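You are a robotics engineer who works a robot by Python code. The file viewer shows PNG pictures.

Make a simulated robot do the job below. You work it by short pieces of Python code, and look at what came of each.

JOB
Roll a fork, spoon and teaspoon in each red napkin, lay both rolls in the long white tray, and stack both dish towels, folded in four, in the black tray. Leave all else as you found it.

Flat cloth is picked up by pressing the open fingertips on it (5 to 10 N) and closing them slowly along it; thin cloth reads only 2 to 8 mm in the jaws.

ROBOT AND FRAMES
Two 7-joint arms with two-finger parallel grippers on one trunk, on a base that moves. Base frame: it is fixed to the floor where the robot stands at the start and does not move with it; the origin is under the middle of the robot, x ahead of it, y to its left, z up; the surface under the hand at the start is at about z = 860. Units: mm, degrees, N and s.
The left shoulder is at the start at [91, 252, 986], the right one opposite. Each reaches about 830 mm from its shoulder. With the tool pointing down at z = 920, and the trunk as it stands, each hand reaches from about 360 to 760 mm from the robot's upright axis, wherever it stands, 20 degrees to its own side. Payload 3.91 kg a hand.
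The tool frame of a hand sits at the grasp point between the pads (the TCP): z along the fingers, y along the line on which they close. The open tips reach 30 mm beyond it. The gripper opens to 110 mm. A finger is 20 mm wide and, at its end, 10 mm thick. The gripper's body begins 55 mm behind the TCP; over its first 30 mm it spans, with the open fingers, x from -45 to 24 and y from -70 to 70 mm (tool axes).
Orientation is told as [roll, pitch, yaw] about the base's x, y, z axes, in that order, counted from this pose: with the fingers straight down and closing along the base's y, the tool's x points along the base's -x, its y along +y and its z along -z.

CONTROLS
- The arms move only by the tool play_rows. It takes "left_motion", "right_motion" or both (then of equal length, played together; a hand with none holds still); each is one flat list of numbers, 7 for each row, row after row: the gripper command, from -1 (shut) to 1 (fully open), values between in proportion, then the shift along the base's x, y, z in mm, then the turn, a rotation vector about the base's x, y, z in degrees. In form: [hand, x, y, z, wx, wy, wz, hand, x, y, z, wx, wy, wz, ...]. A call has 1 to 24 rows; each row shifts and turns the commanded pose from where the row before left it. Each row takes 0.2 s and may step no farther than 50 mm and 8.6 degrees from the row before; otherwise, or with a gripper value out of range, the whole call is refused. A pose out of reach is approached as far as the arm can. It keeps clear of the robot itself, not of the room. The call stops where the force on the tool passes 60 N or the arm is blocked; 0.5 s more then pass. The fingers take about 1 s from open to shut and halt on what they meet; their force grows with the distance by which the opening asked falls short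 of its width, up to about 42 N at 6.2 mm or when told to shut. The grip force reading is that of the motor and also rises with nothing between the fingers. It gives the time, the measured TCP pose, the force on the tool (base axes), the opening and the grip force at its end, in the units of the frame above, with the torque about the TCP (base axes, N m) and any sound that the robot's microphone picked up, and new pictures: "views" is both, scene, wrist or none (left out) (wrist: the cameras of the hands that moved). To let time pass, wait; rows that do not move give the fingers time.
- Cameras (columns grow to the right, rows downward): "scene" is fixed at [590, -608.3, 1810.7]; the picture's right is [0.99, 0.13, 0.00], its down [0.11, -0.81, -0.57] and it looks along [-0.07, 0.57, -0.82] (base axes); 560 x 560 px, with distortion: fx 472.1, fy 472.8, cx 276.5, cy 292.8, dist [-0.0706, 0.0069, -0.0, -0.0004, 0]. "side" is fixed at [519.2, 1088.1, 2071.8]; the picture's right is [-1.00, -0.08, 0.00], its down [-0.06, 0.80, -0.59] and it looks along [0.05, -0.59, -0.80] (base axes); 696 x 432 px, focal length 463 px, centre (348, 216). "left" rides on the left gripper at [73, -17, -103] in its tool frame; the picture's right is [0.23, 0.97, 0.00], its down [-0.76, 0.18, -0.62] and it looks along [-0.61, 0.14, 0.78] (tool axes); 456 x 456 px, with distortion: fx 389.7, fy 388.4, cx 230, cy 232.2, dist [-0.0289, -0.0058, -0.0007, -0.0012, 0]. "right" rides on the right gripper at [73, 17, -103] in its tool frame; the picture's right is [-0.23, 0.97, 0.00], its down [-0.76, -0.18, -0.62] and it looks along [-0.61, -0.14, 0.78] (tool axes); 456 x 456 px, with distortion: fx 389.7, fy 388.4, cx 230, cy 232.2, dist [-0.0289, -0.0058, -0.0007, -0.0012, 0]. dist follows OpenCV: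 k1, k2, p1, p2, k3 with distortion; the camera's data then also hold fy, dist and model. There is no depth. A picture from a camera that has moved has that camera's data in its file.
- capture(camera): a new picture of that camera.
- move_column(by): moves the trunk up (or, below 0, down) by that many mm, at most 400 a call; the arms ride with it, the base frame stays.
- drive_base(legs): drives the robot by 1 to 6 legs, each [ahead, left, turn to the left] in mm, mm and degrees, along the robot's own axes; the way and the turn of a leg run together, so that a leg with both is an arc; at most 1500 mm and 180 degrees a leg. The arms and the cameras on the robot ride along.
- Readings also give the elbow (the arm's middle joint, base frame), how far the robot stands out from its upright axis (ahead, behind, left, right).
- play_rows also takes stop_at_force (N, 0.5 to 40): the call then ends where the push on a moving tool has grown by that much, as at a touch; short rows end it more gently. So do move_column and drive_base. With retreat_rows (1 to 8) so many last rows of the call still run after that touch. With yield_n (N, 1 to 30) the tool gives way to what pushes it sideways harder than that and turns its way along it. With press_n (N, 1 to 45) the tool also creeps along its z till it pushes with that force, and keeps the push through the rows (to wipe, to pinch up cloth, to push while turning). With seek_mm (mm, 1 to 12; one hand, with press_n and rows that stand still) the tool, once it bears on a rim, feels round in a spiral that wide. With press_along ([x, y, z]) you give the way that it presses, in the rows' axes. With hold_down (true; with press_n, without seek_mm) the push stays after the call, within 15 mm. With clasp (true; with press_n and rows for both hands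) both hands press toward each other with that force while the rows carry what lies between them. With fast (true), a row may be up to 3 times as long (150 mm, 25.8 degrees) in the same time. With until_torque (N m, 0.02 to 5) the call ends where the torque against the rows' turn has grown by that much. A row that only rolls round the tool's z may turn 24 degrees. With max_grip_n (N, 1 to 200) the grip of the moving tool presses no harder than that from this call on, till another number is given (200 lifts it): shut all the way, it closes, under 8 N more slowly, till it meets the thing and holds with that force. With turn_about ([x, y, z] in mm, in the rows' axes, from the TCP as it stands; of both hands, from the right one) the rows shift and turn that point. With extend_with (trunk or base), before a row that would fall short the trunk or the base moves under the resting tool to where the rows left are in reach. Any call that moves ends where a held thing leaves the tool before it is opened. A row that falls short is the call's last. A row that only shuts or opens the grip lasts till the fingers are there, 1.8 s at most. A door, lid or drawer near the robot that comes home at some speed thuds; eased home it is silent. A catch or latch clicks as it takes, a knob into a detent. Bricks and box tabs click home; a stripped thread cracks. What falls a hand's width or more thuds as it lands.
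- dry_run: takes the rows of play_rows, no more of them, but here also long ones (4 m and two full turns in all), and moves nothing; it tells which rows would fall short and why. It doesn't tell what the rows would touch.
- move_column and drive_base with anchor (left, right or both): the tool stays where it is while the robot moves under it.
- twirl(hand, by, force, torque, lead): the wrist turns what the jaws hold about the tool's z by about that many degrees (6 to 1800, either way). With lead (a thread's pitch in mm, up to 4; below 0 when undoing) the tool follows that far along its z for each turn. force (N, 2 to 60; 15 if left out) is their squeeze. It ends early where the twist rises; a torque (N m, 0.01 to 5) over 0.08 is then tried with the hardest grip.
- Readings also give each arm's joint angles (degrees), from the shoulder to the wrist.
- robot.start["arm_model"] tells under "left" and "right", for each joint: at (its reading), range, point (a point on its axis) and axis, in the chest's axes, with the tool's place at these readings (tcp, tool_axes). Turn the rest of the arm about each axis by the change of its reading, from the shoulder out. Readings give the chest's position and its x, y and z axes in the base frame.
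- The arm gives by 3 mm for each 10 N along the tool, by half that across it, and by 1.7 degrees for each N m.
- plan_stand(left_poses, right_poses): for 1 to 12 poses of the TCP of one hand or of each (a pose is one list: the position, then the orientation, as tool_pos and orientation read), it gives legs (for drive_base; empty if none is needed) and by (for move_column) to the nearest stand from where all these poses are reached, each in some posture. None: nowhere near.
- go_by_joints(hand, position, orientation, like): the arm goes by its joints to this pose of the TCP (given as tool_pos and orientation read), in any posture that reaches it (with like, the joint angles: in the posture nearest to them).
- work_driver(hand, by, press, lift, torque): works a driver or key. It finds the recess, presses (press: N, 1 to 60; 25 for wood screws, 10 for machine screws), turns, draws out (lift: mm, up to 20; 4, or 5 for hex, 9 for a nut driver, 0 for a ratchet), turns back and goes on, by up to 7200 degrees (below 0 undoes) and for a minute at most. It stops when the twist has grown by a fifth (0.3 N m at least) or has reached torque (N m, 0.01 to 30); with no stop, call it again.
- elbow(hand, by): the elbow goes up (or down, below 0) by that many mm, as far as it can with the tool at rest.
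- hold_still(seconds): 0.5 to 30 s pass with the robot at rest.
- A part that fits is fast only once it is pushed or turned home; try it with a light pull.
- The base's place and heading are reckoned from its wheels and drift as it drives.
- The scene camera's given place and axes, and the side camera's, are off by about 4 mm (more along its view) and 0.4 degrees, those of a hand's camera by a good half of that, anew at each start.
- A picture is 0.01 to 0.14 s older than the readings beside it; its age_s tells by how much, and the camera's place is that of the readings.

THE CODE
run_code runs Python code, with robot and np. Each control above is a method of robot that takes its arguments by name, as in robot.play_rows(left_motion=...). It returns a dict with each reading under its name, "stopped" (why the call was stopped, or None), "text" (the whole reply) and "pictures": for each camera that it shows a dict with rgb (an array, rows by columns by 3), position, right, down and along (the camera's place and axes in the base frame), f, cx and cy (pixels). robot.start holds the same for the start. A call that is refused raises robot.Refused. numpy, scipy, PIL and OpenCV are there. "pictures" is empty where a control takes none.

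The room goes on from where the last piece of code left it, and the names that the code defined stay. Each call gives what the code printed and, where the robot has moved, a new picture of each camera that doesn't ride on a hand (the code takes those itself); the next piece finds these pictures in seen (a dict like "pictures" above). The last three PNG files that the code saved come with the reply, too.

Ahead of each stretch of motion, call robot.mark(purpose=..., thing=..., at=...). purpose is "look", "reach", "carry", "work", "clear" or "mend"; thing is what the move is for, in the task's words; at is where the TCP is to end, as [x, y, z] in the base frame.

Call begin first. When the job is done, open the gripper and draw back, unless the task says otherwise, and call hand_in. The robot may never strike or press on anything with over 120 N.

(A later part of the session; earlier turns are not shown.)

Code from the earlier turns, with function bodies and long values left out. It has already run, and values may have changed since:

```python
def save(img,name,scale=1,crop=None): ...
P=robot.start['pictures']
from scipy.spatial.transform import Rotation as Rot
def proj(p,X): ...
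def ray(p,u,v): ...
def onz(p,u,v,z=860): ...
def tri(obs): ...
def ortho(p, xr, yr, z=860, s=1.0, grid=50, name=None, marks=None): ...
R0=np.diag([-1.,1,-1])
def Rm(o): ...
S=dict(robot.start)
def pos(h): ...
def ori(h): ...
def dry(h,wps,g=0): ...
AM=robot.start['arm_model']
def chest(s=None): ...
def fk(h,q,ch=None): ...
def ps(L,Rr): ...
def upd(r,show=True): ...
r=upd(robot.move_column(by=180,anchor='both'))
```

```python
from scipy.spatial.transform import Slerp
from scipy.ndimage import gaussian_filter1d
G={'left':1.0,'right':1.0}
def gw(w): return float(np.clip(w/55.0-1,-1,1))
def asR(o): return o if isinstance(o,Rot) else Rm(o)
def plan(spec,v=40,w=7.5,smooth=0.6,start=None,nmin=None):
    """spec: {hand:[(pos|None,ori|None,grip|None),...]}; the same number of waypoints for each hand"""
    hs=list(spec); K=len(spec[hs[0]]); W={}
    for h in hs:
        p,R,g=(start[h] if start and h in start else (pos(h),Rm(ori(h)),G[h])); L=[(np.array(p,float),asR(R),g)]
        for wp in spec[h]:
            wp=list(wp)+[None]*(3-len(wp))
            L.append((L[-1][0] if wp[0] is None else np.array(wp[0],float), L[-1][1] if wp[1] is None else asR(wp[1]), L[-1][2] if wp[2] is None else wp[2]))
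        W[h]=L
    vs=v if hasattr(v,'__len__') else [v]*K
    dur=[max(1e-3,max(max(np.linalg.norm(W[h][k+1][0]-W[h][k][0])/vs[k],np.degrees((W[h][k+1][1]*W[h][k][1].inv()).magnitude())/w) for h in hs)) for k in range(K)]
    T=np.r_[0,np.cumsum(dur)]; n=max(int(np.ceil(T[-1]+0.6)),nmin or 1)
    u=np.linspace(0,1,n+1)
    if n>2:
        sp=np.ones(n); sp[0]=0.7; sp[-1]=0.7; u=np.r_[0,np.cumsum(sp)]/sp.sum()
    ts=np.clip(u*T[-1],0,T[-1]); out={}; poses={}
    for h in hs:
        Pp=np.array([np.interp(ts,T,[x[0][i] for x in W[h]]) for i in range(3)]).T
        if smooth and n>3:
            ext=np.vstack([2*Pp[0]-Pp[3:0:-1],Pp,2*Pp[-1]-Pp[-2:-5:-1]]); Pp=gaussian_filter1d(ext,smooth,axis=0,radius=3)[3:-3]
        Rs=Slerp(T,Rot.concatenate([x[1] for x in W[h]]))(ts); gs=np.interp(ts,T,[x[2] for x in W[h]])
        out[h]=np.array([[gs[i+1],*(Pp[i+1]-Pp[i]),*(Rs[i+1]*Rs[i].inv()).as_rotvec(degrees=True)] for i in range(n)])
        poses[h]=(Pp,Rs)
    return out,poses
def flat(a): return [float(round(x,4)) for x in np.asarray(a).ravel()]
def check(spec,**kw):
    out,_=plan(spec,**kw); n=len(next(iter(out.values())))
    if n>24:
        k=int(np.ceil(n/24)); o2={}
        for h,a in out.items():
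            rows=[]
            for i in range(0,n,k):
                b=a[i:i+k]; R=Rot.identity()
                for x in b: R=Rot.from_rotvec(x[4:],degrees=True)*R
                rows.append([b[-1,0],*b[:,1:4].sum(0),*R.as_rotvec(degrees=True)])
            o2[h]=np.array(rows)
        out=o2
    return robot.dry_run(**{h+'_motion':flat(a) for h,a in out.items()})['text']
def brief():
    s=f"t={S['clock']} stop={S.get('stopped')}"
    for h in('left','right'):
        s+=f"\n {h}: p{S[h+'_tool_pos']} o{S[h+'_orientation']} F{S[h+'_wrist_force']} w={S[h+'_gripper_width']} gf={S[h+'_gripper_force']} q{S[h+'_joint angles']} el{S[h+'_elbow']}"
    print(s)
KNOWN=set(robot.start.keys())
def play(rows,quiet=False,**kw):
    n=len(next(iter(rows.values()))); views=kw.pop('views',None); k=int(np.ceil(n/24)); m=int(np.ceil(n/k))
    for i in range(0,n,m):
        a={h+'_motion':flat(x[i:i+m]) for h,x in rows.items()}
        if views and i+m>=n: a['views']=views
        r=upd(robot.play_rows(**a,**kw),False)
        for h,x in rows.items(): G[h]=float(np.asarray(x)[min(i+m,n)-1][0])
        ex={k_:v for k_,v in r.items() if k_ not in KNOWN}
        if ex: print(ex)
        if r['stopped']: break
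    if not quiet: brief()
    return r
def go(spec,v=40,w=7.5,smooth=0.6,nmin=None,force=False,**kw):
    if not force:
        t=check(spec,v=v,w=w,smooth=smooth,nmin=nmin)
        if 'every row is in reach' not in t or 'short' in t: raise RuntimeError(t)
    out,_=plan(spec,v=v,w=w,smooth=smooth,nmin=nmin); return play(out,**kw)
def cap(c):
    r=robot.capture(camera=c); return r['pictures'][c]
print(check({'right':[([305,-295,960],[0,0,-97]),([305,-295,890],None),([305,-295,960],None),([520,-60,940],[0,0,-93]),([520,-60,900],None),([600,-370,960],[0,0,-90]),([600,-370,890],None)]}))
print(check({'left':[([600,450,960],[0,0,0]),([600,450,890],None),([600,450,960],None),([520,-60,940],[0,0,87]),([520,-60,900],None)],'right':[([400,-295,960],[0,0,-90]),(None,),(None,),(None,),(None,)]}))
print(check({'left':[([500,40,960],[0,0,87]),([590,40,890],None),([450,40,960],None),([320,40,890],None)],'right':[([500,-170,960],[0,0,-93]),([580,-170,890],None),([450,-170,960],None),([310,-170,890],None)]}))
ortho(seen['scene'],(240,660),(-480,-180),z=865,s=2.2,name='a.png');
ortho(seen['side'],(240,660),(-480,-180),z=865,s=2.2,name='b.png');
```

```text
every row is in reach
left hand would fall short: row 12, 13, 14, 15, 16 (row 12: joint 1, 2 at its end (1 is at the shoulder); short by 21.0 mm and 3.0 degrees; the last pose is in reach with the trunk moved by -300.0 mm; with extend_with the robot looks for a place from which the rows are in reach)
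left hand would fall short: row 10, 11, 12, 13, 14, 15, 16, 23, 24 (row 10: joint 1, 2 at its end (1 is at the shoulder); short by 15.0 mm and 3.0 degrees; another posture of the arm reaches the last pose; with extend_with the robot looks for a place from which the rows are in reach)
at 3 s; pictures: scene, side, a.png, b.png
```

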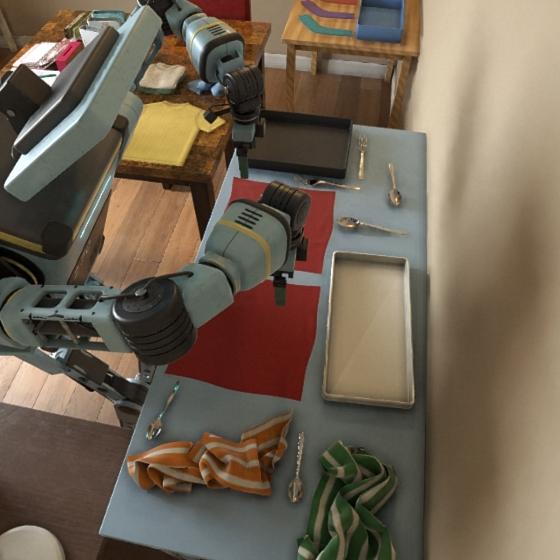

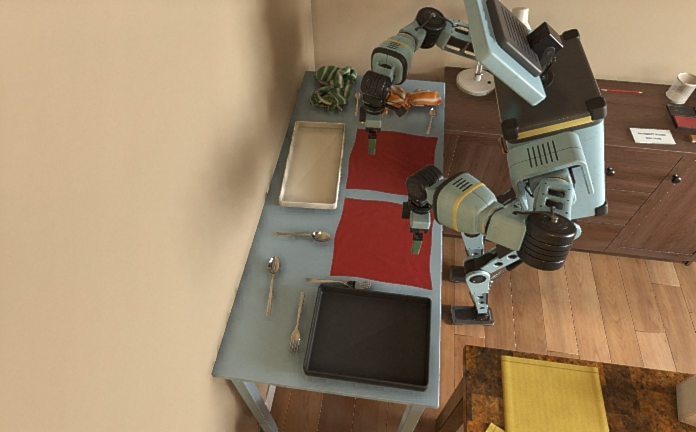

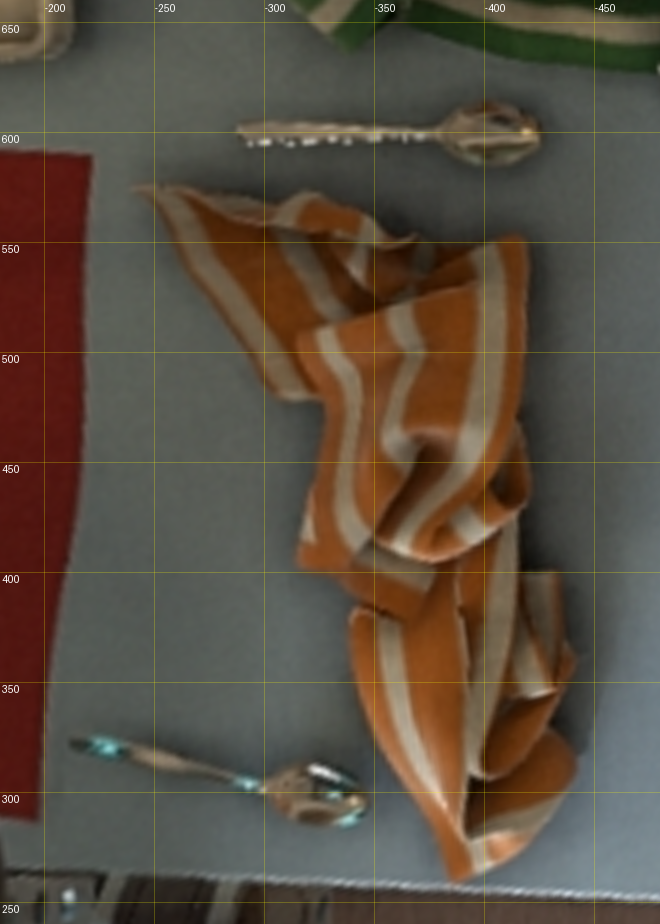

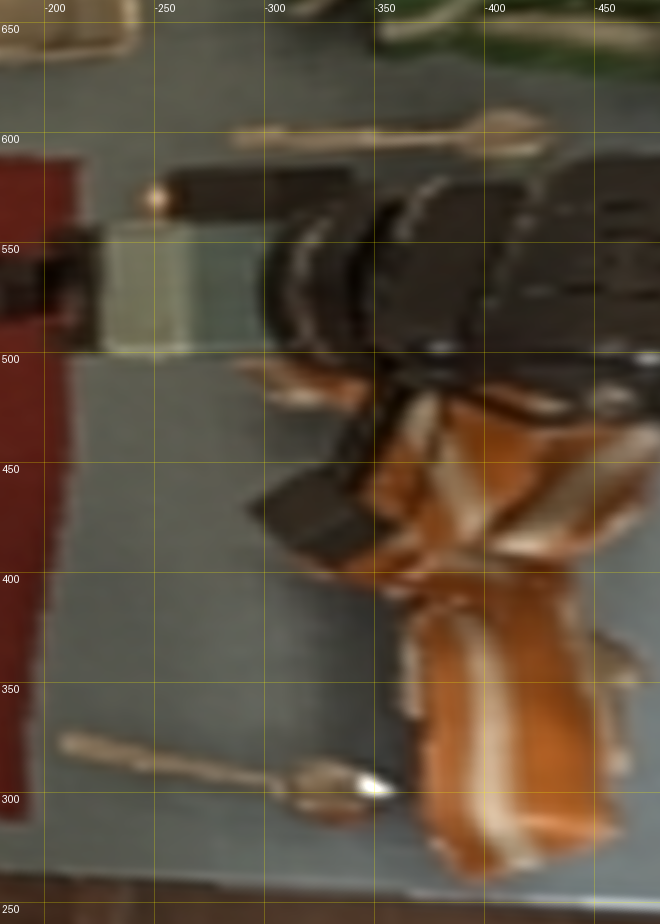

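```python
from scipy.optimize import least_squares
def ik(h,p,o,q0,ch=None,wreg=0.02,elbow_z=None):
    Rt=asR(o).as_matrix()@R0; rg=np.array(AM[h]['range'],float); q0=np.clip(np.array(q0,float),rg[:,0]+2.1,rg[:,1]-2.1)
    def f(q):
        a,T,pts,_=fk(h,q,ch)
        e=[*(a-p),*(Rot.from_matrix(T@Rt.T).as_rotvec()*200),*(wreg*(q-q0))]
        if elbow_z is not None: e.append(0.1*(pts[3][2]-elbow_z))
        return e
    r=least_squares(f,q0,bounds=(rg[:,0]+2,rg[:,1]-2)); a,T,pts,_=fk(h,r.x,ch)
    return r.x.round(0), round(float(np.linalg.norm(r.fun[:6])),1), pts[3].round(0)
def TO(yaw,tilt=0,side=0):
    # yaw about the vertical; tilt about the closing axis (+: fingers point away from the camera side); side: about tool x
    return Rot.from_euler('z',yaw,degrees=True)*Rot.from_euler('y',-tilt,degrees=True)*Rot.from_euler('x',side,degrees=True)
def eul(R): return [float(x) for x in asR(R).as_euler('xyz',degrees=True)]
print((TO(0,20).as_matrix()@R0).round(2))
for p,o in [([715,290,890],TO(0,25)),([715,290,960],TO(0,25)),([515,-60,900],TO(-93,25)),([600,450,890],TO(0)),([515,-60,900],TO(87)),([590,40,890],TO(87)),([320,40,890],TO(87))]:
    for ez in (1100,1200):
        best=sorted([ik('left',np.array(p),o,q0,elbow_z=ez) for q0 in ([70,30,-60,70,-50,70,-100],[70,30,-60,70,-50,70,100],[70,30,-60,70,50,-70,0],[70,30,-60,70,-100,-70,0])],key=lambda x:x[1])
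        print(p,np.round(eul(o)),ez,best[0],best[1])
ortho(seen['scene'],(480,860),(230,720),z=866,s=2,name='a.png');
ortho(seen['side'],(480,860),(230,720),z=866,s=2,name='b.png');
```

```text
[[-0.94  0.    0.34]
 [ 0.    1.    0.  ]
 [-0.34  0.   -0.94]]
[715, 290, 890] [  0. -25.   0.] 1100 (array([ 101.,   32.,  -84.,   59., -111.,   62., -149.]), 0.0, array([ 349.,  401., 1100.])) (array([101.,  32., -83.,  59.,  68., -62.,  31.]), 0.0, array([ 349.,  401., 1099.]))
[715, 290, 890] [  0. -25.   0.] 1200 (array([ 125.,   24., -137.,   59.,  -70.,   38., -149.]), 0.0, array([ 368.,  368., 1197.])) (array([ 124.,   24., -136.,   59.,  109.,  -39.,   31.]), 0.0, array([ 368.,  369., 1196.]))
[715, 290, 960] [  0. -25.   0.] 1100 (array([ 100.,   31.,  -67.,   62., -120.,   75., -153.]), 0.0, array([ 349.,  402., 1101.])) (array([100.,  31., -66.,  62.,  60., -76.,  27.]), 0.0, array([ 349.,  402., 1099.]))
[715, 290, 960] [  0. -25.   0.] 1200 (array([ 124.,   31., -116.,   62.,  -86.,   54., -147.]), 0.0, array([ 354.,  400., 1199.])) (array([ 123.,   31., -115.,   62.,   93.,  -54.,   33.]), 0.0, array([ 354.,  401., 1198.]))
[515, -60, 900] [  0. -25. -93.] 1100 (array([103.,  13., -90.,  81., -89.,  63., 153.]), 0.0, array([ 382.,  295., 1100.])) (array([103.,  13., -90.,  81.,  91., -63., -27.]), 0.0, array([ 382.,  295., 1099.]))
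[515, -60, 900] [  0. -25. -93.] 1200 (array([ 123.,    7., -119.,   81.,  -61.,   42.,  146.]), 0.0, array([ 389.,  269., 1199.])) (array([ 123.,    8., -119.,   81.,  119.,  -43.,  -34.]), 0.0, array([ 389.,  270., 1197.]))
[600, 450, 890] [0. 0. 0.] 1100 (array([  97.,   48.,  -74.,   60., -101.,   87., -169.]), 0.0, array([ 293.,  480., 1100.])) (array([ 97.,  48., -73.,  60.,  78., -88.,  11.]), 0.0, array([ 293.,  480., 1099.]))
[600, 450, 890] [0. 0. 0.] 1200 (array([ 126.,   43., -133.,   60.,  117.,  -65.,    8.]), 0.0, array([ 314.,  463., 1196.])) (array([ 125.,   43., -132.,   60.,  116.,  -66.,    8.]), 0.1, array([ 313.,  464., 1193.]))
[515, -60, 900] [ 0.  0. 87.] 1100 (array([ 103.,   -1.,  -87.,   70., -102.,   89.,  -23.]), 0.0, array([ 383.,  219., 1100.])) (array([103.,  -1., -87.,  70.,  78., -89., 157.]), 0.0, array([ 383.,  219., 1099.]))
[515, -60, 900] [ 0.  0. 87.] 1200 (array([ 123.,   -5., -117.,   70.,  -71.,   67.,  -24.]), 0.0, array([ 385.,  198., 1199.])) (array([ 123.,   -5., -117.,   70.,  109.,  -68.,  156.]), 0.0, array([ 385.,  198., 1198.]))
[590, 40, 890] [ 0.  0. 87.] 1100 (array([ 103.,    8.,  -85.,   62., -101.,   87.,  -39.]), 0.0, array([ 385.,  270., 1100.])) (array([103.,   8., -85.,  62.,  78., -88., 141.]), 0.0, array([ 384.,  269., 1099.]))
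[590, 40, 890] [ 0.  0. 87.] 1200 (array([ 123.,    2., -125.,   62.,  -63.,   65.,  -43.]), 0.0, array([ 389.,  242., 1199.])) (array([ 123.,    3., -125.,   62.,  116.,  -65.,  138.]), 0.0, array([ 389.,  243., 1198.]))
[320, 40, 890] [ 0.  0. 87.] 1100 (array([ 103.,   21.,  -96.,  125., -104.,   88.,   12.]), 0.0, array([ 372.,  344., 1100.])) (array([ 104.,   21.,  -96.,  125., -104.,   87.,   12.]), 0.0, array([ 372.,  344., 1101.]))
[320, 40, 890] [ 0.  0. 87.] 1200 (array([ 123.,   16., -114.,  125.,  -96.,   68.,   16.]), 0.0, array([ 383.,  318., 1199.])) (array([ 123.,   16., -114.,  125.,  -96.,   67.,   16.]), 0.0, array([ 382.,  317., 1200.]))
at 3 s; pictures: a.png, b.png
```

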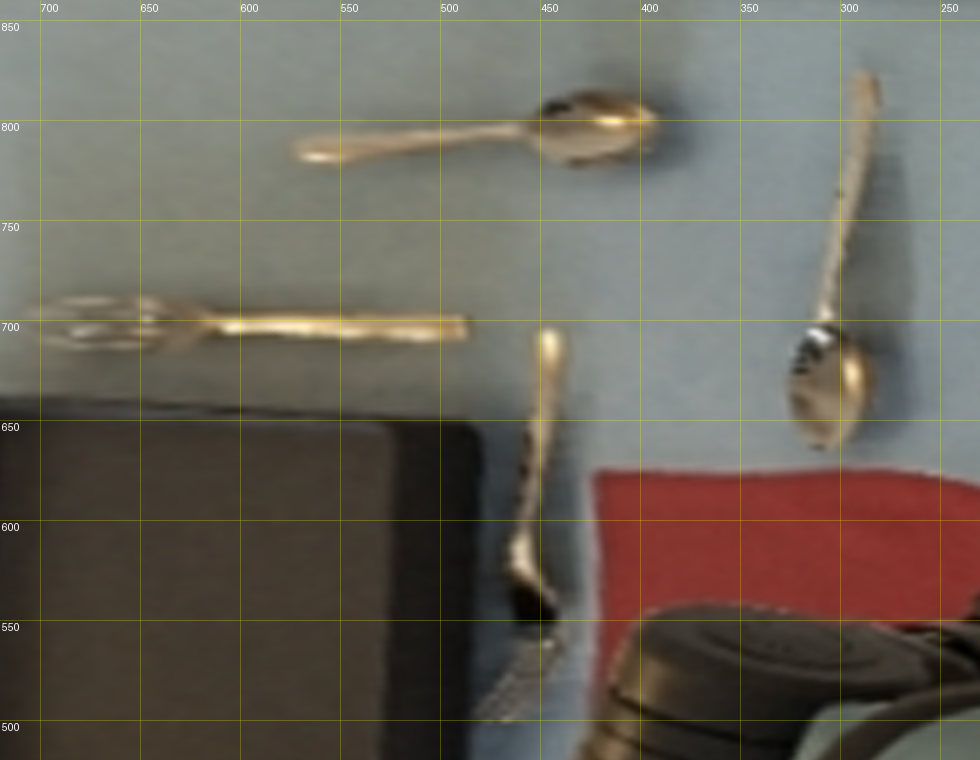

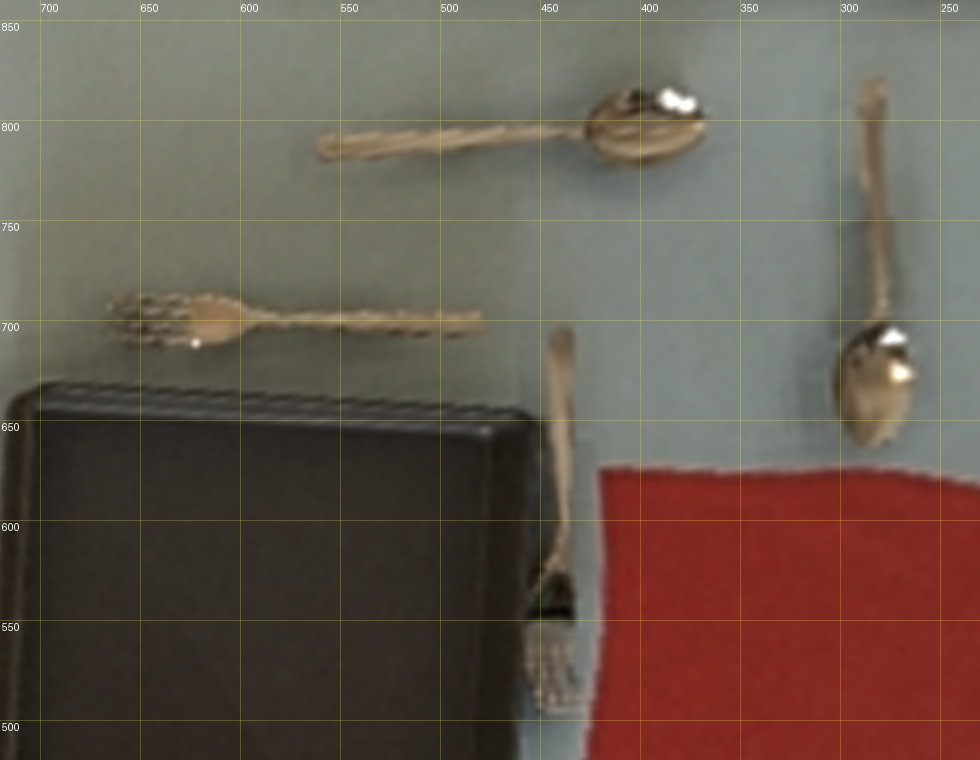

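```python
robot.mark(purpose='reach',thing='teaspoon',at=[308,-283,893])
r=go({'right':[([335,-250,990],TO(-95),gw(45)),([308,-283,940],TO(-101.3),gw(34))]},views='wrist')
W=r['pictures']['right']
save(W['rgb'],'a.png',2)
ortho(W,(240,420),(-400,-180),z=868,s=4,grid=20,name='b.png',marks=[pos('right')]);
```

```text
{"right joints allow a turn about the tool's z of": [190.0, -150.0], 'the right upper arm leant on something, up to 60 N': '', 'hardest press of base, trunk or arm so far': '60 N', 'stops so far': 1, 'stopped in row 14 (right hand)': 'the arm was blocked (upper arm on something outside); the commanded pose is now the measured one'}
t=6.4 stop=stopped in row 14 (right hand): the arm was blocked (upper arm on something outside); the commanded pose is now the measured one
 left: p[394.4, 355.5, 1027.0] o[-0.6, 0.4, 0.2] F[-0.1, 0.0, 0.2] w=110.0 gf=0.0 q[-7.0, 117.1, 30.8, 123.4, -71.8, 75.0, -134.8] el[165.1, 541.1, 1290.9]
 right: p[348.3, -225.9, 994.7] o[-0.1, -0.1, -87.8] F[0.1, 0.2, 0.3] w=38.0 gf=0.1 q[142.5, 56.9, -117.2, 136.7, -81.5, 76.9, -17.0] el[242.9, -516.0, 1247.2]
at 6 s; hardest press of base, trunk or arm so far: 60 N; pictures: scene, side, a.png, b.png
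```

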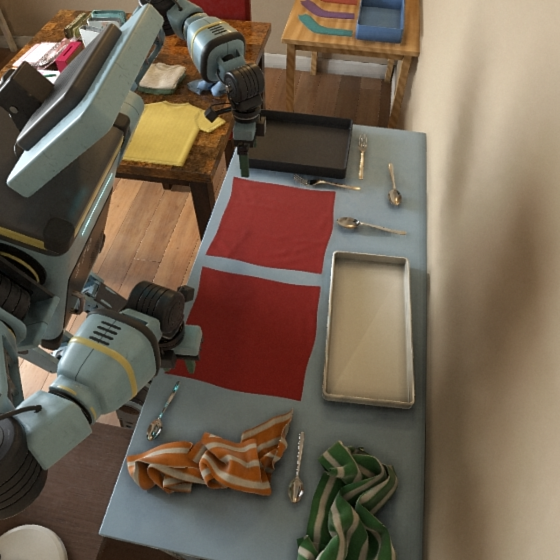

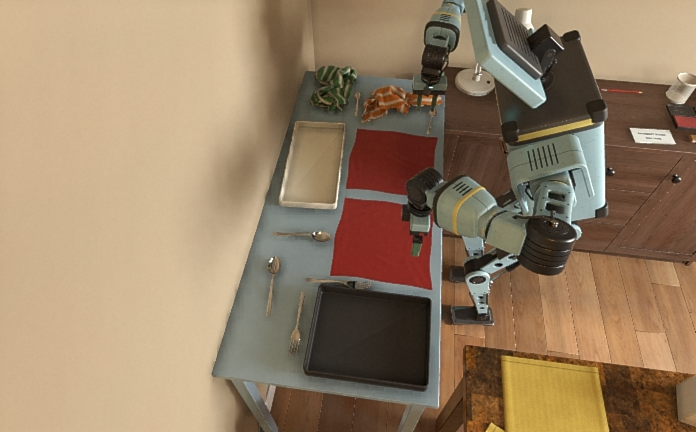

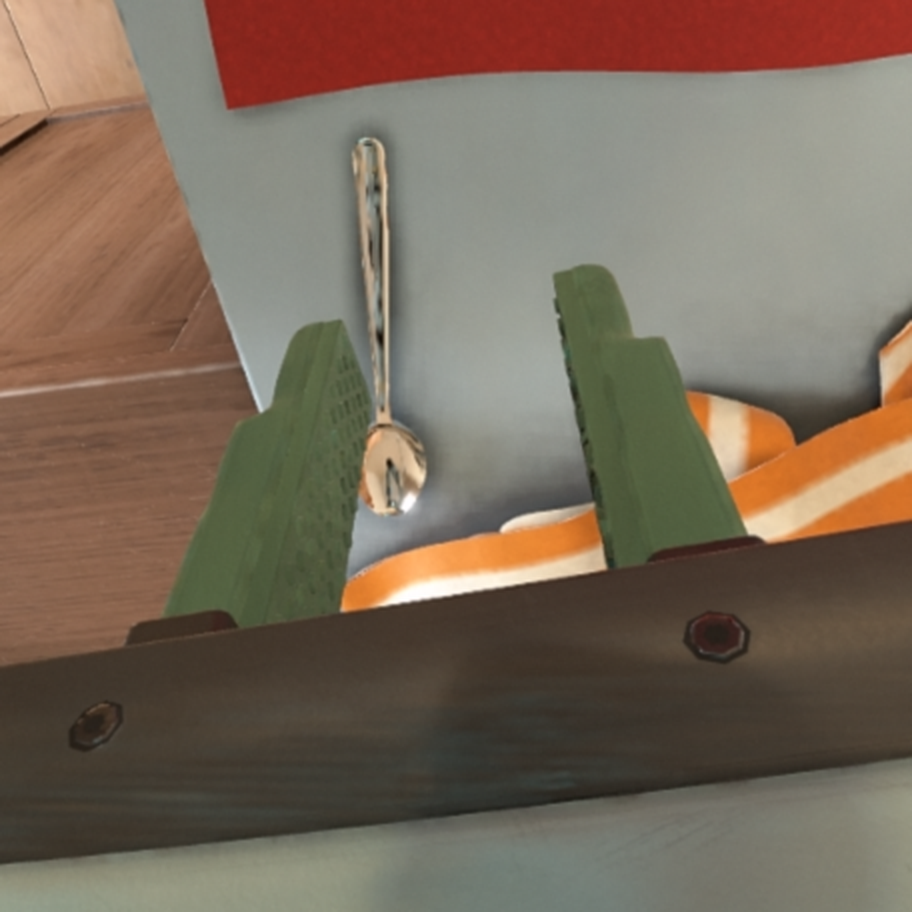

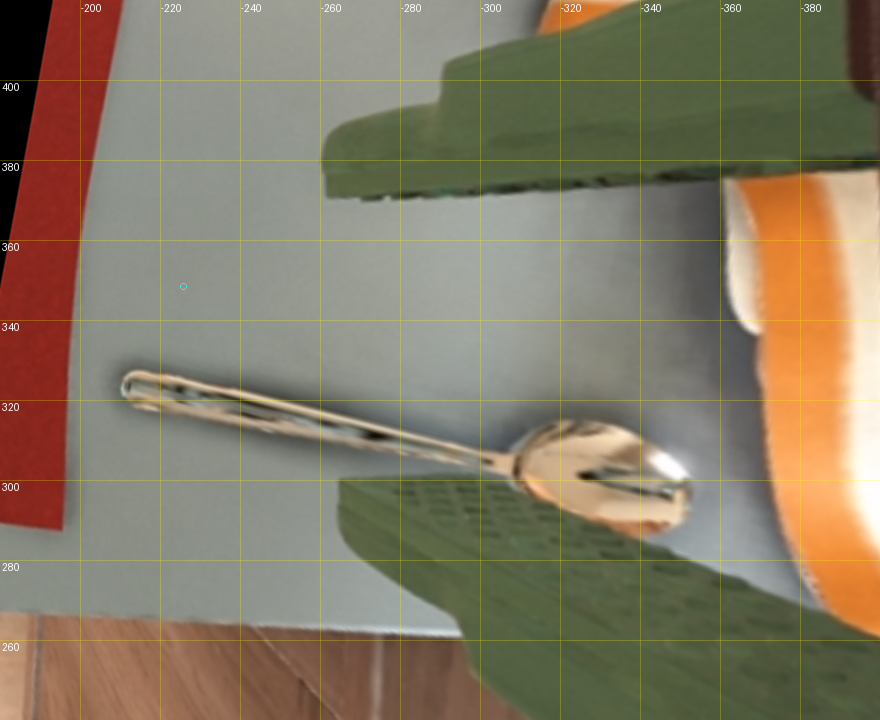

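```python
a=P['side']['rgb']; b=seen['side']['rgb']
save(np.vstack([a[0:130,400:600],b[0:130,400:600]]),'a.png',5)
p=P['side']
for z in (860,): print('lamp base',onz(p,476,83,z), onz(p,456,83,z), onz(p,497,83,z))
for nm,(u,v) in dict(joint=(487,19),shade=(518,30),pole=(481,60)).items():
    print(nm,[onz(p,u,v,z).round(0) for z in (1000,1100,1200,1300)])
print(fk('right',S['right_joint angles'])[2].round(0))
print(S['robot x, y, heading'],S['chest position'],S['stands out'])
```

```text
lamp base [ 114.05308306 -529.75269661  860.        ] [ 196.58482561 -523.31240616  860.        ] [  27.39475338 -536.51500157  860.        ]
joint [array([  78., -776., 1000.]), array([ 119., -602., 1100.]), array([ 160., -428., 1200.]), array([ 201., -254., 1300.])]
shade [array([ -41., -703., 1000.]), array([  12., -536., 1100.]), array([  64., -369., 1200.]), array([ 116., -202., 1300.])]
pole [array([ 130., -485., 1000.]), array([ 166., -338., 1100.]), array([ 202., -192., 1200.]), array([ 239.,  -45., 1300.])]
[[  57. -175. 1164.]
 [  57. -245. 1164.]
 [ 105. -328. 1191.]
 [ 243. -509. 1250.]
 [ 297. -423. 1232.]
 [ 349. -226. 1185.]
 [ 348. -226. 1130.]]
[-3.2, -1.3, 0.3] [38.9, 7.2, 1170.7] [450.0, 280.0, 630.0, 580.0]
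at 6 s; hardest press of base, trunk or arm so far: 60 N; pictures: a.png
```

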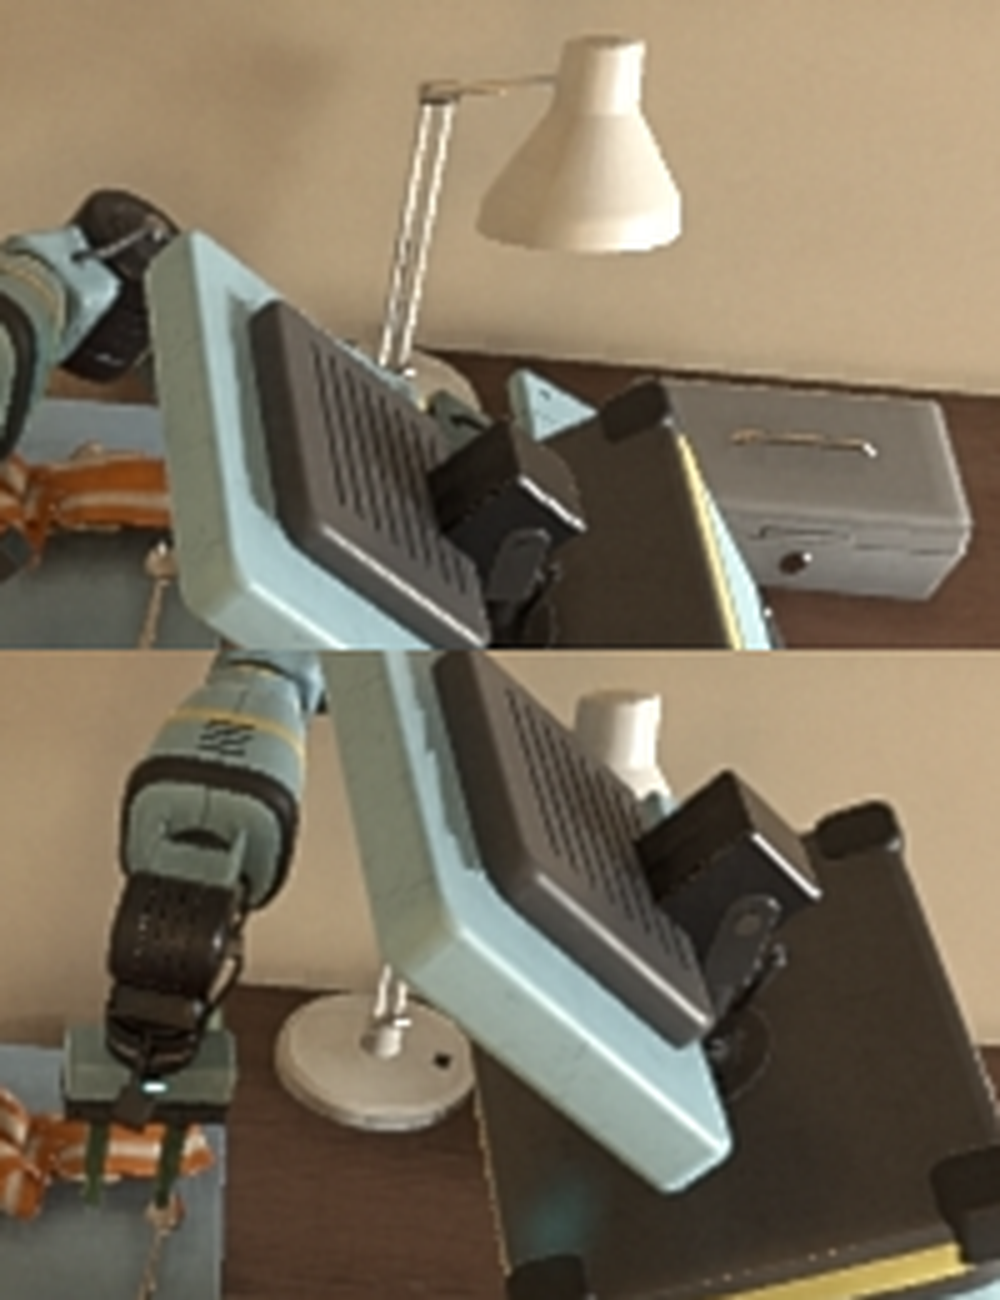

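```python
def track(h,q,Pp,Rs,ch=None,Wt=None):
    q=np.array(q,float); out=[]; rg=np.array(AM[h]['range'],float); Wt=np.ones(7) if Wt is None else np.array(Wt,float)
    for p,R in zip(Pp,Rs):
        Rt=R.as_matrix()@R0
        for it in range(12):
            a,T,pts,axs=fk(h,q,ch)
            e=np.r_[p-a,Rot.from_matrix(Rt@T.T).as_rotvec()*200]
            if np.linalg.norm(e)<0.3: break
            J=np.vstack([np.cross(axs,a-pts).T,axs.T*200])*Wt
            dq=Wt*(J.T@np.linalg.solve(J@J.T+25*np.eye(6),e))
            dq=np.degrees(dq); dq*=min(1,4/np.abs(dq).max()); q=np.clip(q+dq,rg[:,0],rg[:,1])
        out.append((q.copy(),pts[3].copy(),np.linalg.norm(e)))
    return out
ch0=(np.array([38.6,0.2,1171.1]),chest()[1])
st={'right':([527.9,-15.5,1032.3],[0,0,0],1)}
o,ps_=plan({'right':[([335,-250,990],TO(-95),gw(45)),([308,-283,940],TO(-101.3),gw(34))]},start=st)
for i,t in enumerate(track('right',[129.7,10.7,-102.2,79.7,-73.2,83.9,-113.6],*ps_['right'],ch=ch0)): print(i,ps_['right'][0][i].round(0),t[0].round(0),t[1].round(0))
for tilt in (25,35):
  for ez in (1150,1200,1250,1300):
    print(tilt,ez,ik('right',np.array([308,-280,893]),TO(-101.3,tilt),S['right_joint angles'],ch=ch0,elbow_z=ez,wreg=0.005))
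```

```text
0 [ 528.  -16. 1032.] [ 130.   11. -102.   80.  -73.   84. -114.] [ 379. -285. 1247.]
1 [ 517.  -29. 1030.] [ 130.   14. -103.   85.  -73.   83. -107.] [ 376. -302. 1251.]
2 [ 502.  -47. 1027.] [ 131.   17. -104.   91.  -73.   81.  -97.] [ 371. -323. 1255.]
3 [ 487.  -65. 1023.] [ 133.   21. -105.   96.  -74.   80.  -88.] [ 364. -345. 1258.]
4 [ 472.  -84. 1020.] [ 134.   25. -106.  102.  -74.   79.  -79.] [ 356. -365. 1262.]
5 [ 457. -102. 1017.] [ 135.   28. -107.  107.  -75.   78.  -71.] [ 347. -385. 1264.]
6 [ 442. -120. 1013.] [ 136.   32. -109.  112.  -75.   77.  -62.] [ 337. -404. 1266.]
7 [ 427. -139. 1010.] [ 137.   36. -110.  117.  -76.   76.  -54.] [ 325. -422. 1267.]
8 [ 411. -157. 1007.] [ 138.   39. -112.  121.  -77.   75.  -46.] [ 312. -441. 1267.]
9 [ 396. -176. 1003.] [ 139.   43. -113.  125.  -78.   75.  -39.] [ 298. -459. 1266.]
10 [ 381. -194. 1000.] [ 141.   47. -115.  129.  -79.   75.  -31.] [ 283. -477. 1264.]
11 [ 366. -212.  997.] [ 142.   51. -116.  133.  -80.   75.  -24.] [ 265. -495. 1260.]
12 [ 351. -231.  993.] [ 143.   56. -118.  136.  -82.   76.  -18.] [ 246. -512. 1254.]
13 [ 336. -249.  986.] [ 144.   61. -120.  139.  -84.   77.  -11.] [ 225. -530. 1244.]
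14 [ 320. -268.  962.] [ 142.   66. -123.  142.  -89.   76.   -8.] [ 205. -545. 1226.]
15 [ 308. -283.  940.] [ 140.   70. -127.  144.  -95.   76.   -7.] [ 188. -556. 1209.]
25 1150 (array([ 113.,   52., -111.,  137., -103.,  100.,    9.]), 0.0, array([ 285., -495., 1150.]))
25 1200 (array([ 126.,   47., -126.,  137., -100.,   90.,   11.]), 0.0, array([ 300., -478., 1200.]))
25 1250 (array([ 137.,   40., -139.,  137.,  -96.,   79.,   13.]), 0.0, array([ 313., -448., 1250.]))
25 1300 (array([ 142.,   34., -145.,  137.,  -94.,   72.,   14.]), 0.2, array([ 319., -425., 1278.]))
35 1150 (array([ 113.,   44., -114.,  134., -100.,  107.,   14.]), 0.0, array([ 314., -464., 1150.]))
35 1200 (array([ 125.,   39., -127.,  134.,  -96.,   96.,   15.]), 0.0, array([ 329., -442., 1200.]))
35 1250 (array([ 135.,   31., -139.,  134.,  -92.,   84.,   16.]), 0.0, array([ 340., -407., 1250.]))
35 1300 (array([ 140.,   26., -145.,  134.,  -89.,   76.,   16.]), 0.3, array([ 344., -379., 1278.]))
at 6 s; hardest press of base, trunk or arm so far: 60 N; pictures: none, as the robot has not moved
```

```python
def pred(spec,every=3,**kw):
    o,ps_=plan(spec,**kw)
    for h in spec:
        tr=track(h,S[h+'_joint angles'],*ps_[h]); sh=fk(h,S[h+'_joint angles'])[2][1]
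        for i,t in enumerate(tr):
            if i%every==0 or i==len(tr)-1:
                d=t[1]-sh; print(h,i,ps_[h][0][i].round(0),t[0].round(0),'el',t[1].round(0),'az',round(np.degrees(np.arctan2(d[1],d[0]))),'err',round(t[2],1))
Rt=TO(-101.3,33)
spec={'right':[([335,-235,975],TO(-96,24)),([312,-268,925],Rt,gw(30)),([310.5,-273,894],None),([325,-250,950],None),([480,-110,945],TO(-93.4,33)),([500,-95,900],None)]}
pred(spec,every=1); print(check(spec))
```

```text
right 0 [ 348. -226.  995.] [ 142.   57. -117.  137.  -81.   77.  -17.] el [ 244. -508. 1251.] az -55 err 0.0
right 1 [ 345. -228.  990.] [ 143.   54. -118.  137.  -83.   79.  -12.] el [ 256. -496. 1258.] az -52 err 0.0
right 2 [ 342. -230.  985.] [ 143.   49. -120.  137.  -83.   83.   -6.] el [ 275. -477. 1266.] az -47 err 0.0
right 3 [ 338. -234.  979.] [ 142.   44. -122.  136.  -84.   86.   -0.] el [ 292. -456. 1272.] az -42 err 0.2
right 4 [ 331. -241.  966.] [ 141.   40. -124.  136.  -85.   89.    5.] el [ 308. -438. 1271.] az -38 err 0.2
right 5 [ 320. -257.  939.] [ 137.   38. -129.  136.  -88.   90.   11.] el [ 320. -429. 1257.] az -35 err 0.2
right 6 [ 313. -268.  913.] [ 134.   37. -132.  135.  -91.   90.   14.] el [ 328. -425. 1241.] az -34 err 0.0
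right 7 [ 318. -262.  922.] [ 135.   36. -130.  134.  -89.   90.   13.] el [ 329. -421. 1246.] az -33 err 0.3
right 8 [ 330. -246.  944.] [ 137.   34. -127.  132.  -84.   92.   12.] el [ 331. -410. 1260.] az -31 err 0.1
right 9 [ 356. -222.  949.] [ 136.   29. -125.  126.  -82.   92.    8.] el [ 344. -386. 1262.] az -26 err 0.2
right 10 [ 384. -196.  948.] [ 135.   25. -123.  119.  -81.   93.    5.] el [ 356. -360. 1259.] az -21 err 0.0
right 11 [ 413. -171.  947.] [ 133.   20. -122.  111.  -80.   94.    1.] el [ 367. -333. 1254.] az -16 err 0.0
right 12 [ 441. -145.  946.] [ 131.   15. -121.  103.  -80.   94.   -4.] el [ 375. -306. 1247.] az -11 err 0.0
right 13 [ 468. -121.  942.] [ 129.   10. -120.   94.  -81.   95.   -9.] el [ 381. -278. 1237.] az -6 err 0.0
right 14 [ 488. -104.  923.] [ 126.    6. -121.   87.  -82.   94.  -12.] el [ 386. -256. 1220.] az -2 err 0.3
right 15 [500. -95. 900.] [ 123.    4. -122.   81.  -83.   93.  -14.] el [ 389. -240. 1201.] az 1 err 0.1
every row is in reach
at 6 s; hardest press of base, trunk or arm so far: 60 N; pictures: scene, side
```

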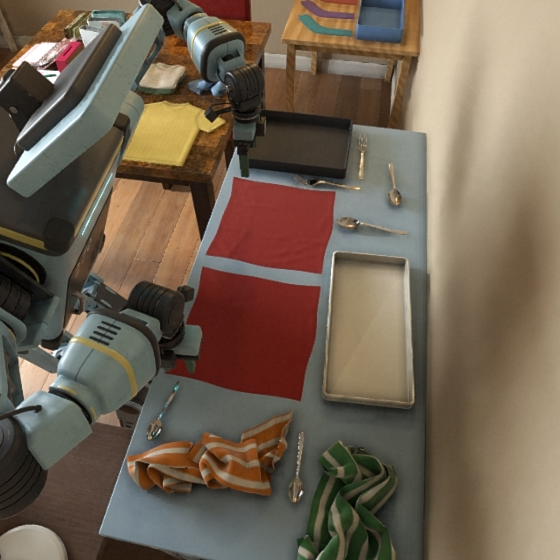

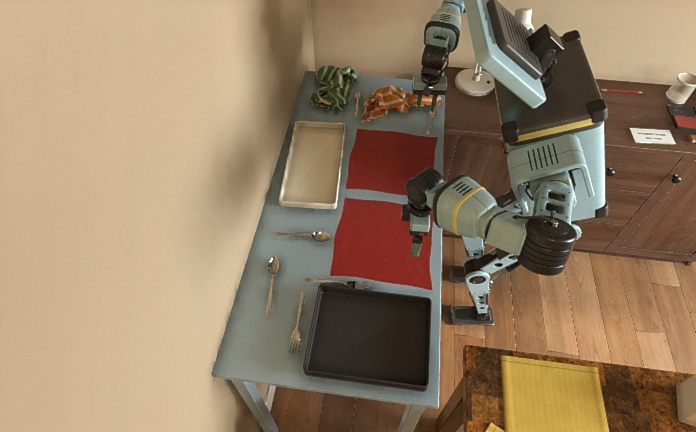

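```python
robot.mark(purpose='reach',thing='teaspoon',at=[310.5,-273,894])
r=go({'right':[([335,-235,975],TO(-96,24)),([311,-272,912],Rt,gw(30))]},views='wrist')
W=r['pictures']['right']; print(S['chest position'])
save(W['rgb'],'a.png',2)
ortho(W,(260,360),(-380,-200),z=870,s=5,grid=20,name='b.png',marks=[pos('right')]);
```

```text
{"right joints allow a turn about the tool's z of": [190.0, -150.0], 'the right upper arm leant on something, up to 60 N': '', 'hardest press of base, trunk or arm so far': '60 N', 'stops so far': 2, 'stopped in row 1 (right hand)': 'the arm was blocked (upper arm on something outside); the commanded pose is now the measured one'}
t=6.9 stop=stopped in row 1 (right hand): the arm was blocked (upper arm on something outside); the commanded pose is now the measured one
 left: p[394.1, 355.0, 1026.5] o[-0.5, 0.3, 0.2] F[0.2, 0.1, 0.2] w=110.0 gf=0.0 q[-7.0, 117.0, 30.7, 123.5, -72.0, 75.0, -134.7] el[165.0, 542.0, 1290.0]
 right: p[348.3, -226.6, 993.7] o[-0.2, 0.1, -87.7] F[0.1, -0.2, -0.1] w=34.0 gf=0.1 q[142.1, 57.0, -117.0, 136.7, -81.6, 76.9, -17.1] el[244.2, -517.0, 1245.9]
[38.9, 6.7, 1170.6]
at 7 s; hardest press of base, trunk or arm so far: 60 N; pictures: scene, side, a.png, b.png
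```

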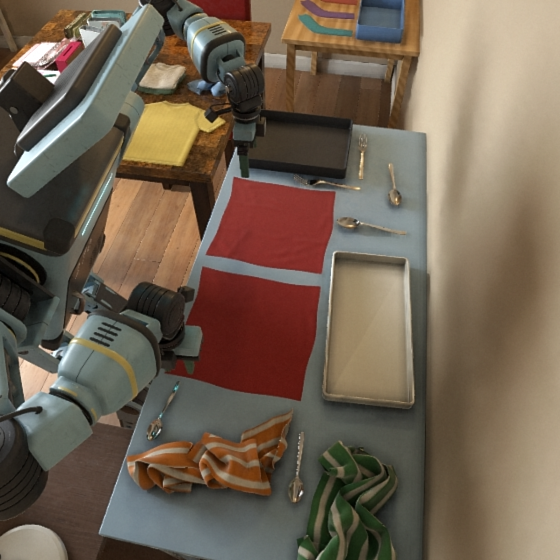

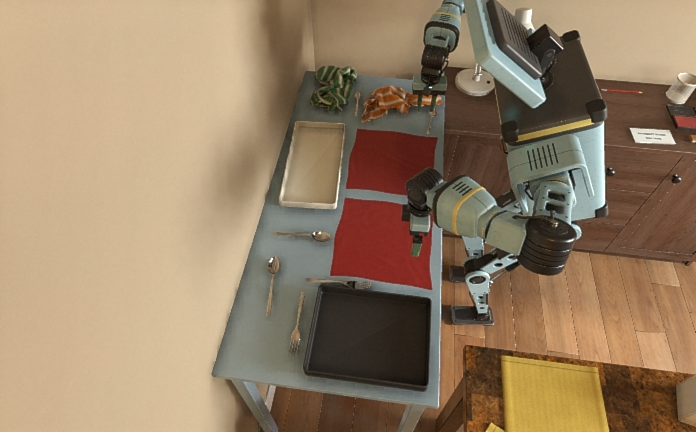

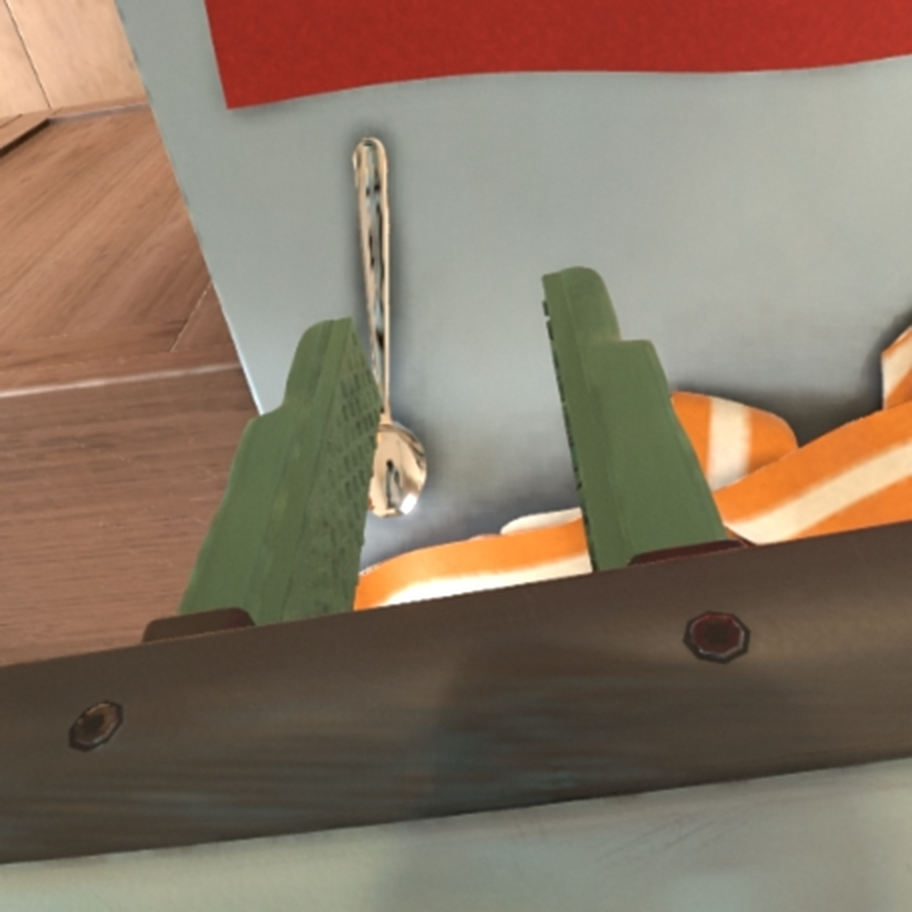

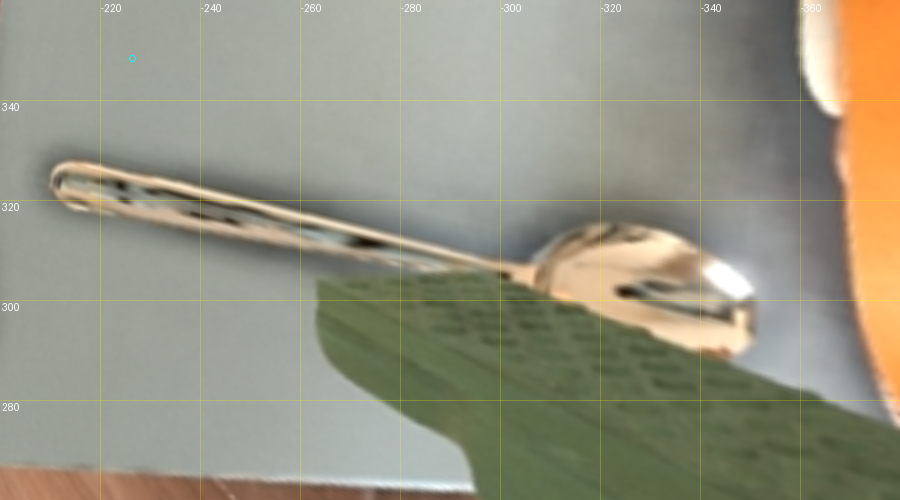

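```python
robot.mark(purpose='mend',thing='right arm off the lamp',at=[378,-186,1000])
r=play({'right':np.array([[gw(34),20,27,6,0,0,0],[gw(34),10,13,0,0,0,0]])})
print(S['chest position'])
```

```text
{"right joints allow a turn about the tool's z of": [190.0, -150.0], 'the right upper arm leant on something, up to 56 N': '', 'hardest press of base, trunk or arm so far': '60 N', 'stops so far': 2}
t=8.0 stop=None
 left: p[394.6, 348.0, 1029.8] o[-0.2, 0.3, 0.2] F[0.2, 0.1, 0.0] w=110.0 gf=0.1 q[-6.8, 117.0, 30.8, 123.5, -71.8, 75.1, -134.7] el[164.1, 540.9, 1289.9]
 right: p[378.5, -193.0, 998.7] o[-0.1, 0.4, -87.8] F[-0.2, -0.1, -0.2] w=34.0 gf=0.1 q[139.8, 47.5, -113.7, 129.5, -79.1, 75.8, -15.1] el[283.1, -479.0, 1257.0]
[38.9, -0.6, 1170.5]
at 8 s; hardest press of base, trunk or arm so far: 60 N; pictures: scene, side
```

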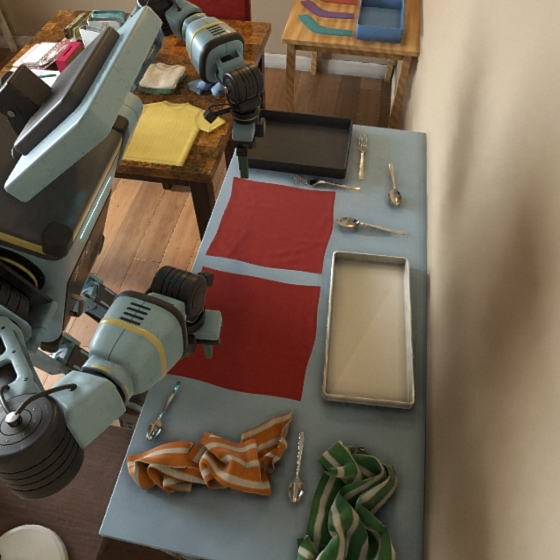

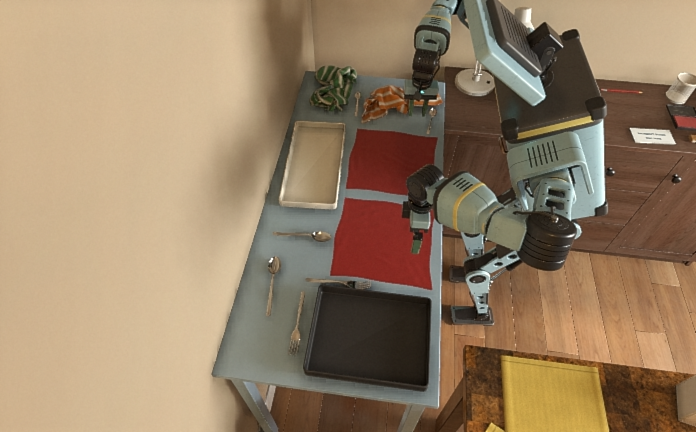

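```python
spec={'right':[([345,-222,972],TO(-96,26)),([311,-272,912],Rt,gw(30))]}
pred(spec,every=1)
robot.mark(purpose='reach',thing='teaspoon',at=[310.5,-273,894])
r=go(spec,views='wrist')
W=r['pictures']['right']; print(S['chest position'])
save(W['rgb'],'a.png',2)
ortho(W,(260,360),(-380,-200),z=870,s=5,grid=20,name='b.png',marks=[pos('right')]);
```

```text
right 0 [ 379. -193.  999.] [ 140.   48. -114.  129.  -79.   76.  -15.] el [ 283. -480. 1257.] az -45 err 0.0
right 1 [ 372. -198.  994.] [ 140.   45. -115.  130.  -80.   78.  -11.] el [ 289. -471. 1262.] az -43 err 0.0
right 2 [ 364. -205.  988.] [ 141.   42. -117.  131.  -81.   82.   -6.] el [ 300. -456. 1269.] az -40 err 0.1
right 3 [ 356. -212.  981.] [ 141.   39. -119.  131.  -81.   85.   -1.] el [ 310. -440. 1274.] az -36 err 0.1
right 4 [ 347. -221.  972.] [ 141.   35. -122.  132.  -82.   88.    4.] el [ 321. -423. 1275.] az -33 err 0.1
right 5 [ 335. -237.  954.] [ 139.   34. -125.  133.  -84.   89.    8.] el [ 327. -420. 1267.] az -32 err 0.0
right 6 [ 322. -256.  931.] [ 137.   35. -129.  134.  -87.   89.   12.] el [ 329. -424. 1254.] az -32 err 0.0
right 7 [ 311. -272.  912.] [ 135.   36. -132.  135.  -90.   89.   15.] el [ 330. -428. 1241.] az -33 err 0.0
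{"right joints allow a turn about the tool's z of": [150.0, -180.0], 'hardest press of base, trunk or arm so far': '60 N', 'stops so far': 2}
t=9.8 stop=None
 left: p[394.6, 348.6, 1029.6] o[-0.2, 0.3, 0.2] F[-0.1, 0.4, 0.3] w=110.0 gf=0.0 q[-6.8, 117.0, 30.7, 123.5, -71.8, 75.0, -134.8] el[164.1, 540.9, 1289.9]
 right: p[310.2, -271.1, 911.3] o[-0.1, -33.0, -101.2] F[0.4, 0.4, -0.1] w=31.0 gf=0.0 q[132.3, 36.9, -129.9, 135.3, -91.2, 91.5, 14.9] el[329.0, -434.0, 1230.9]
[38.8, -0.1, 1170.5]
at 10 s; hardest press of base, trunk or arm so far: 60 N; pictures: scene, side, a.png, b.png
```

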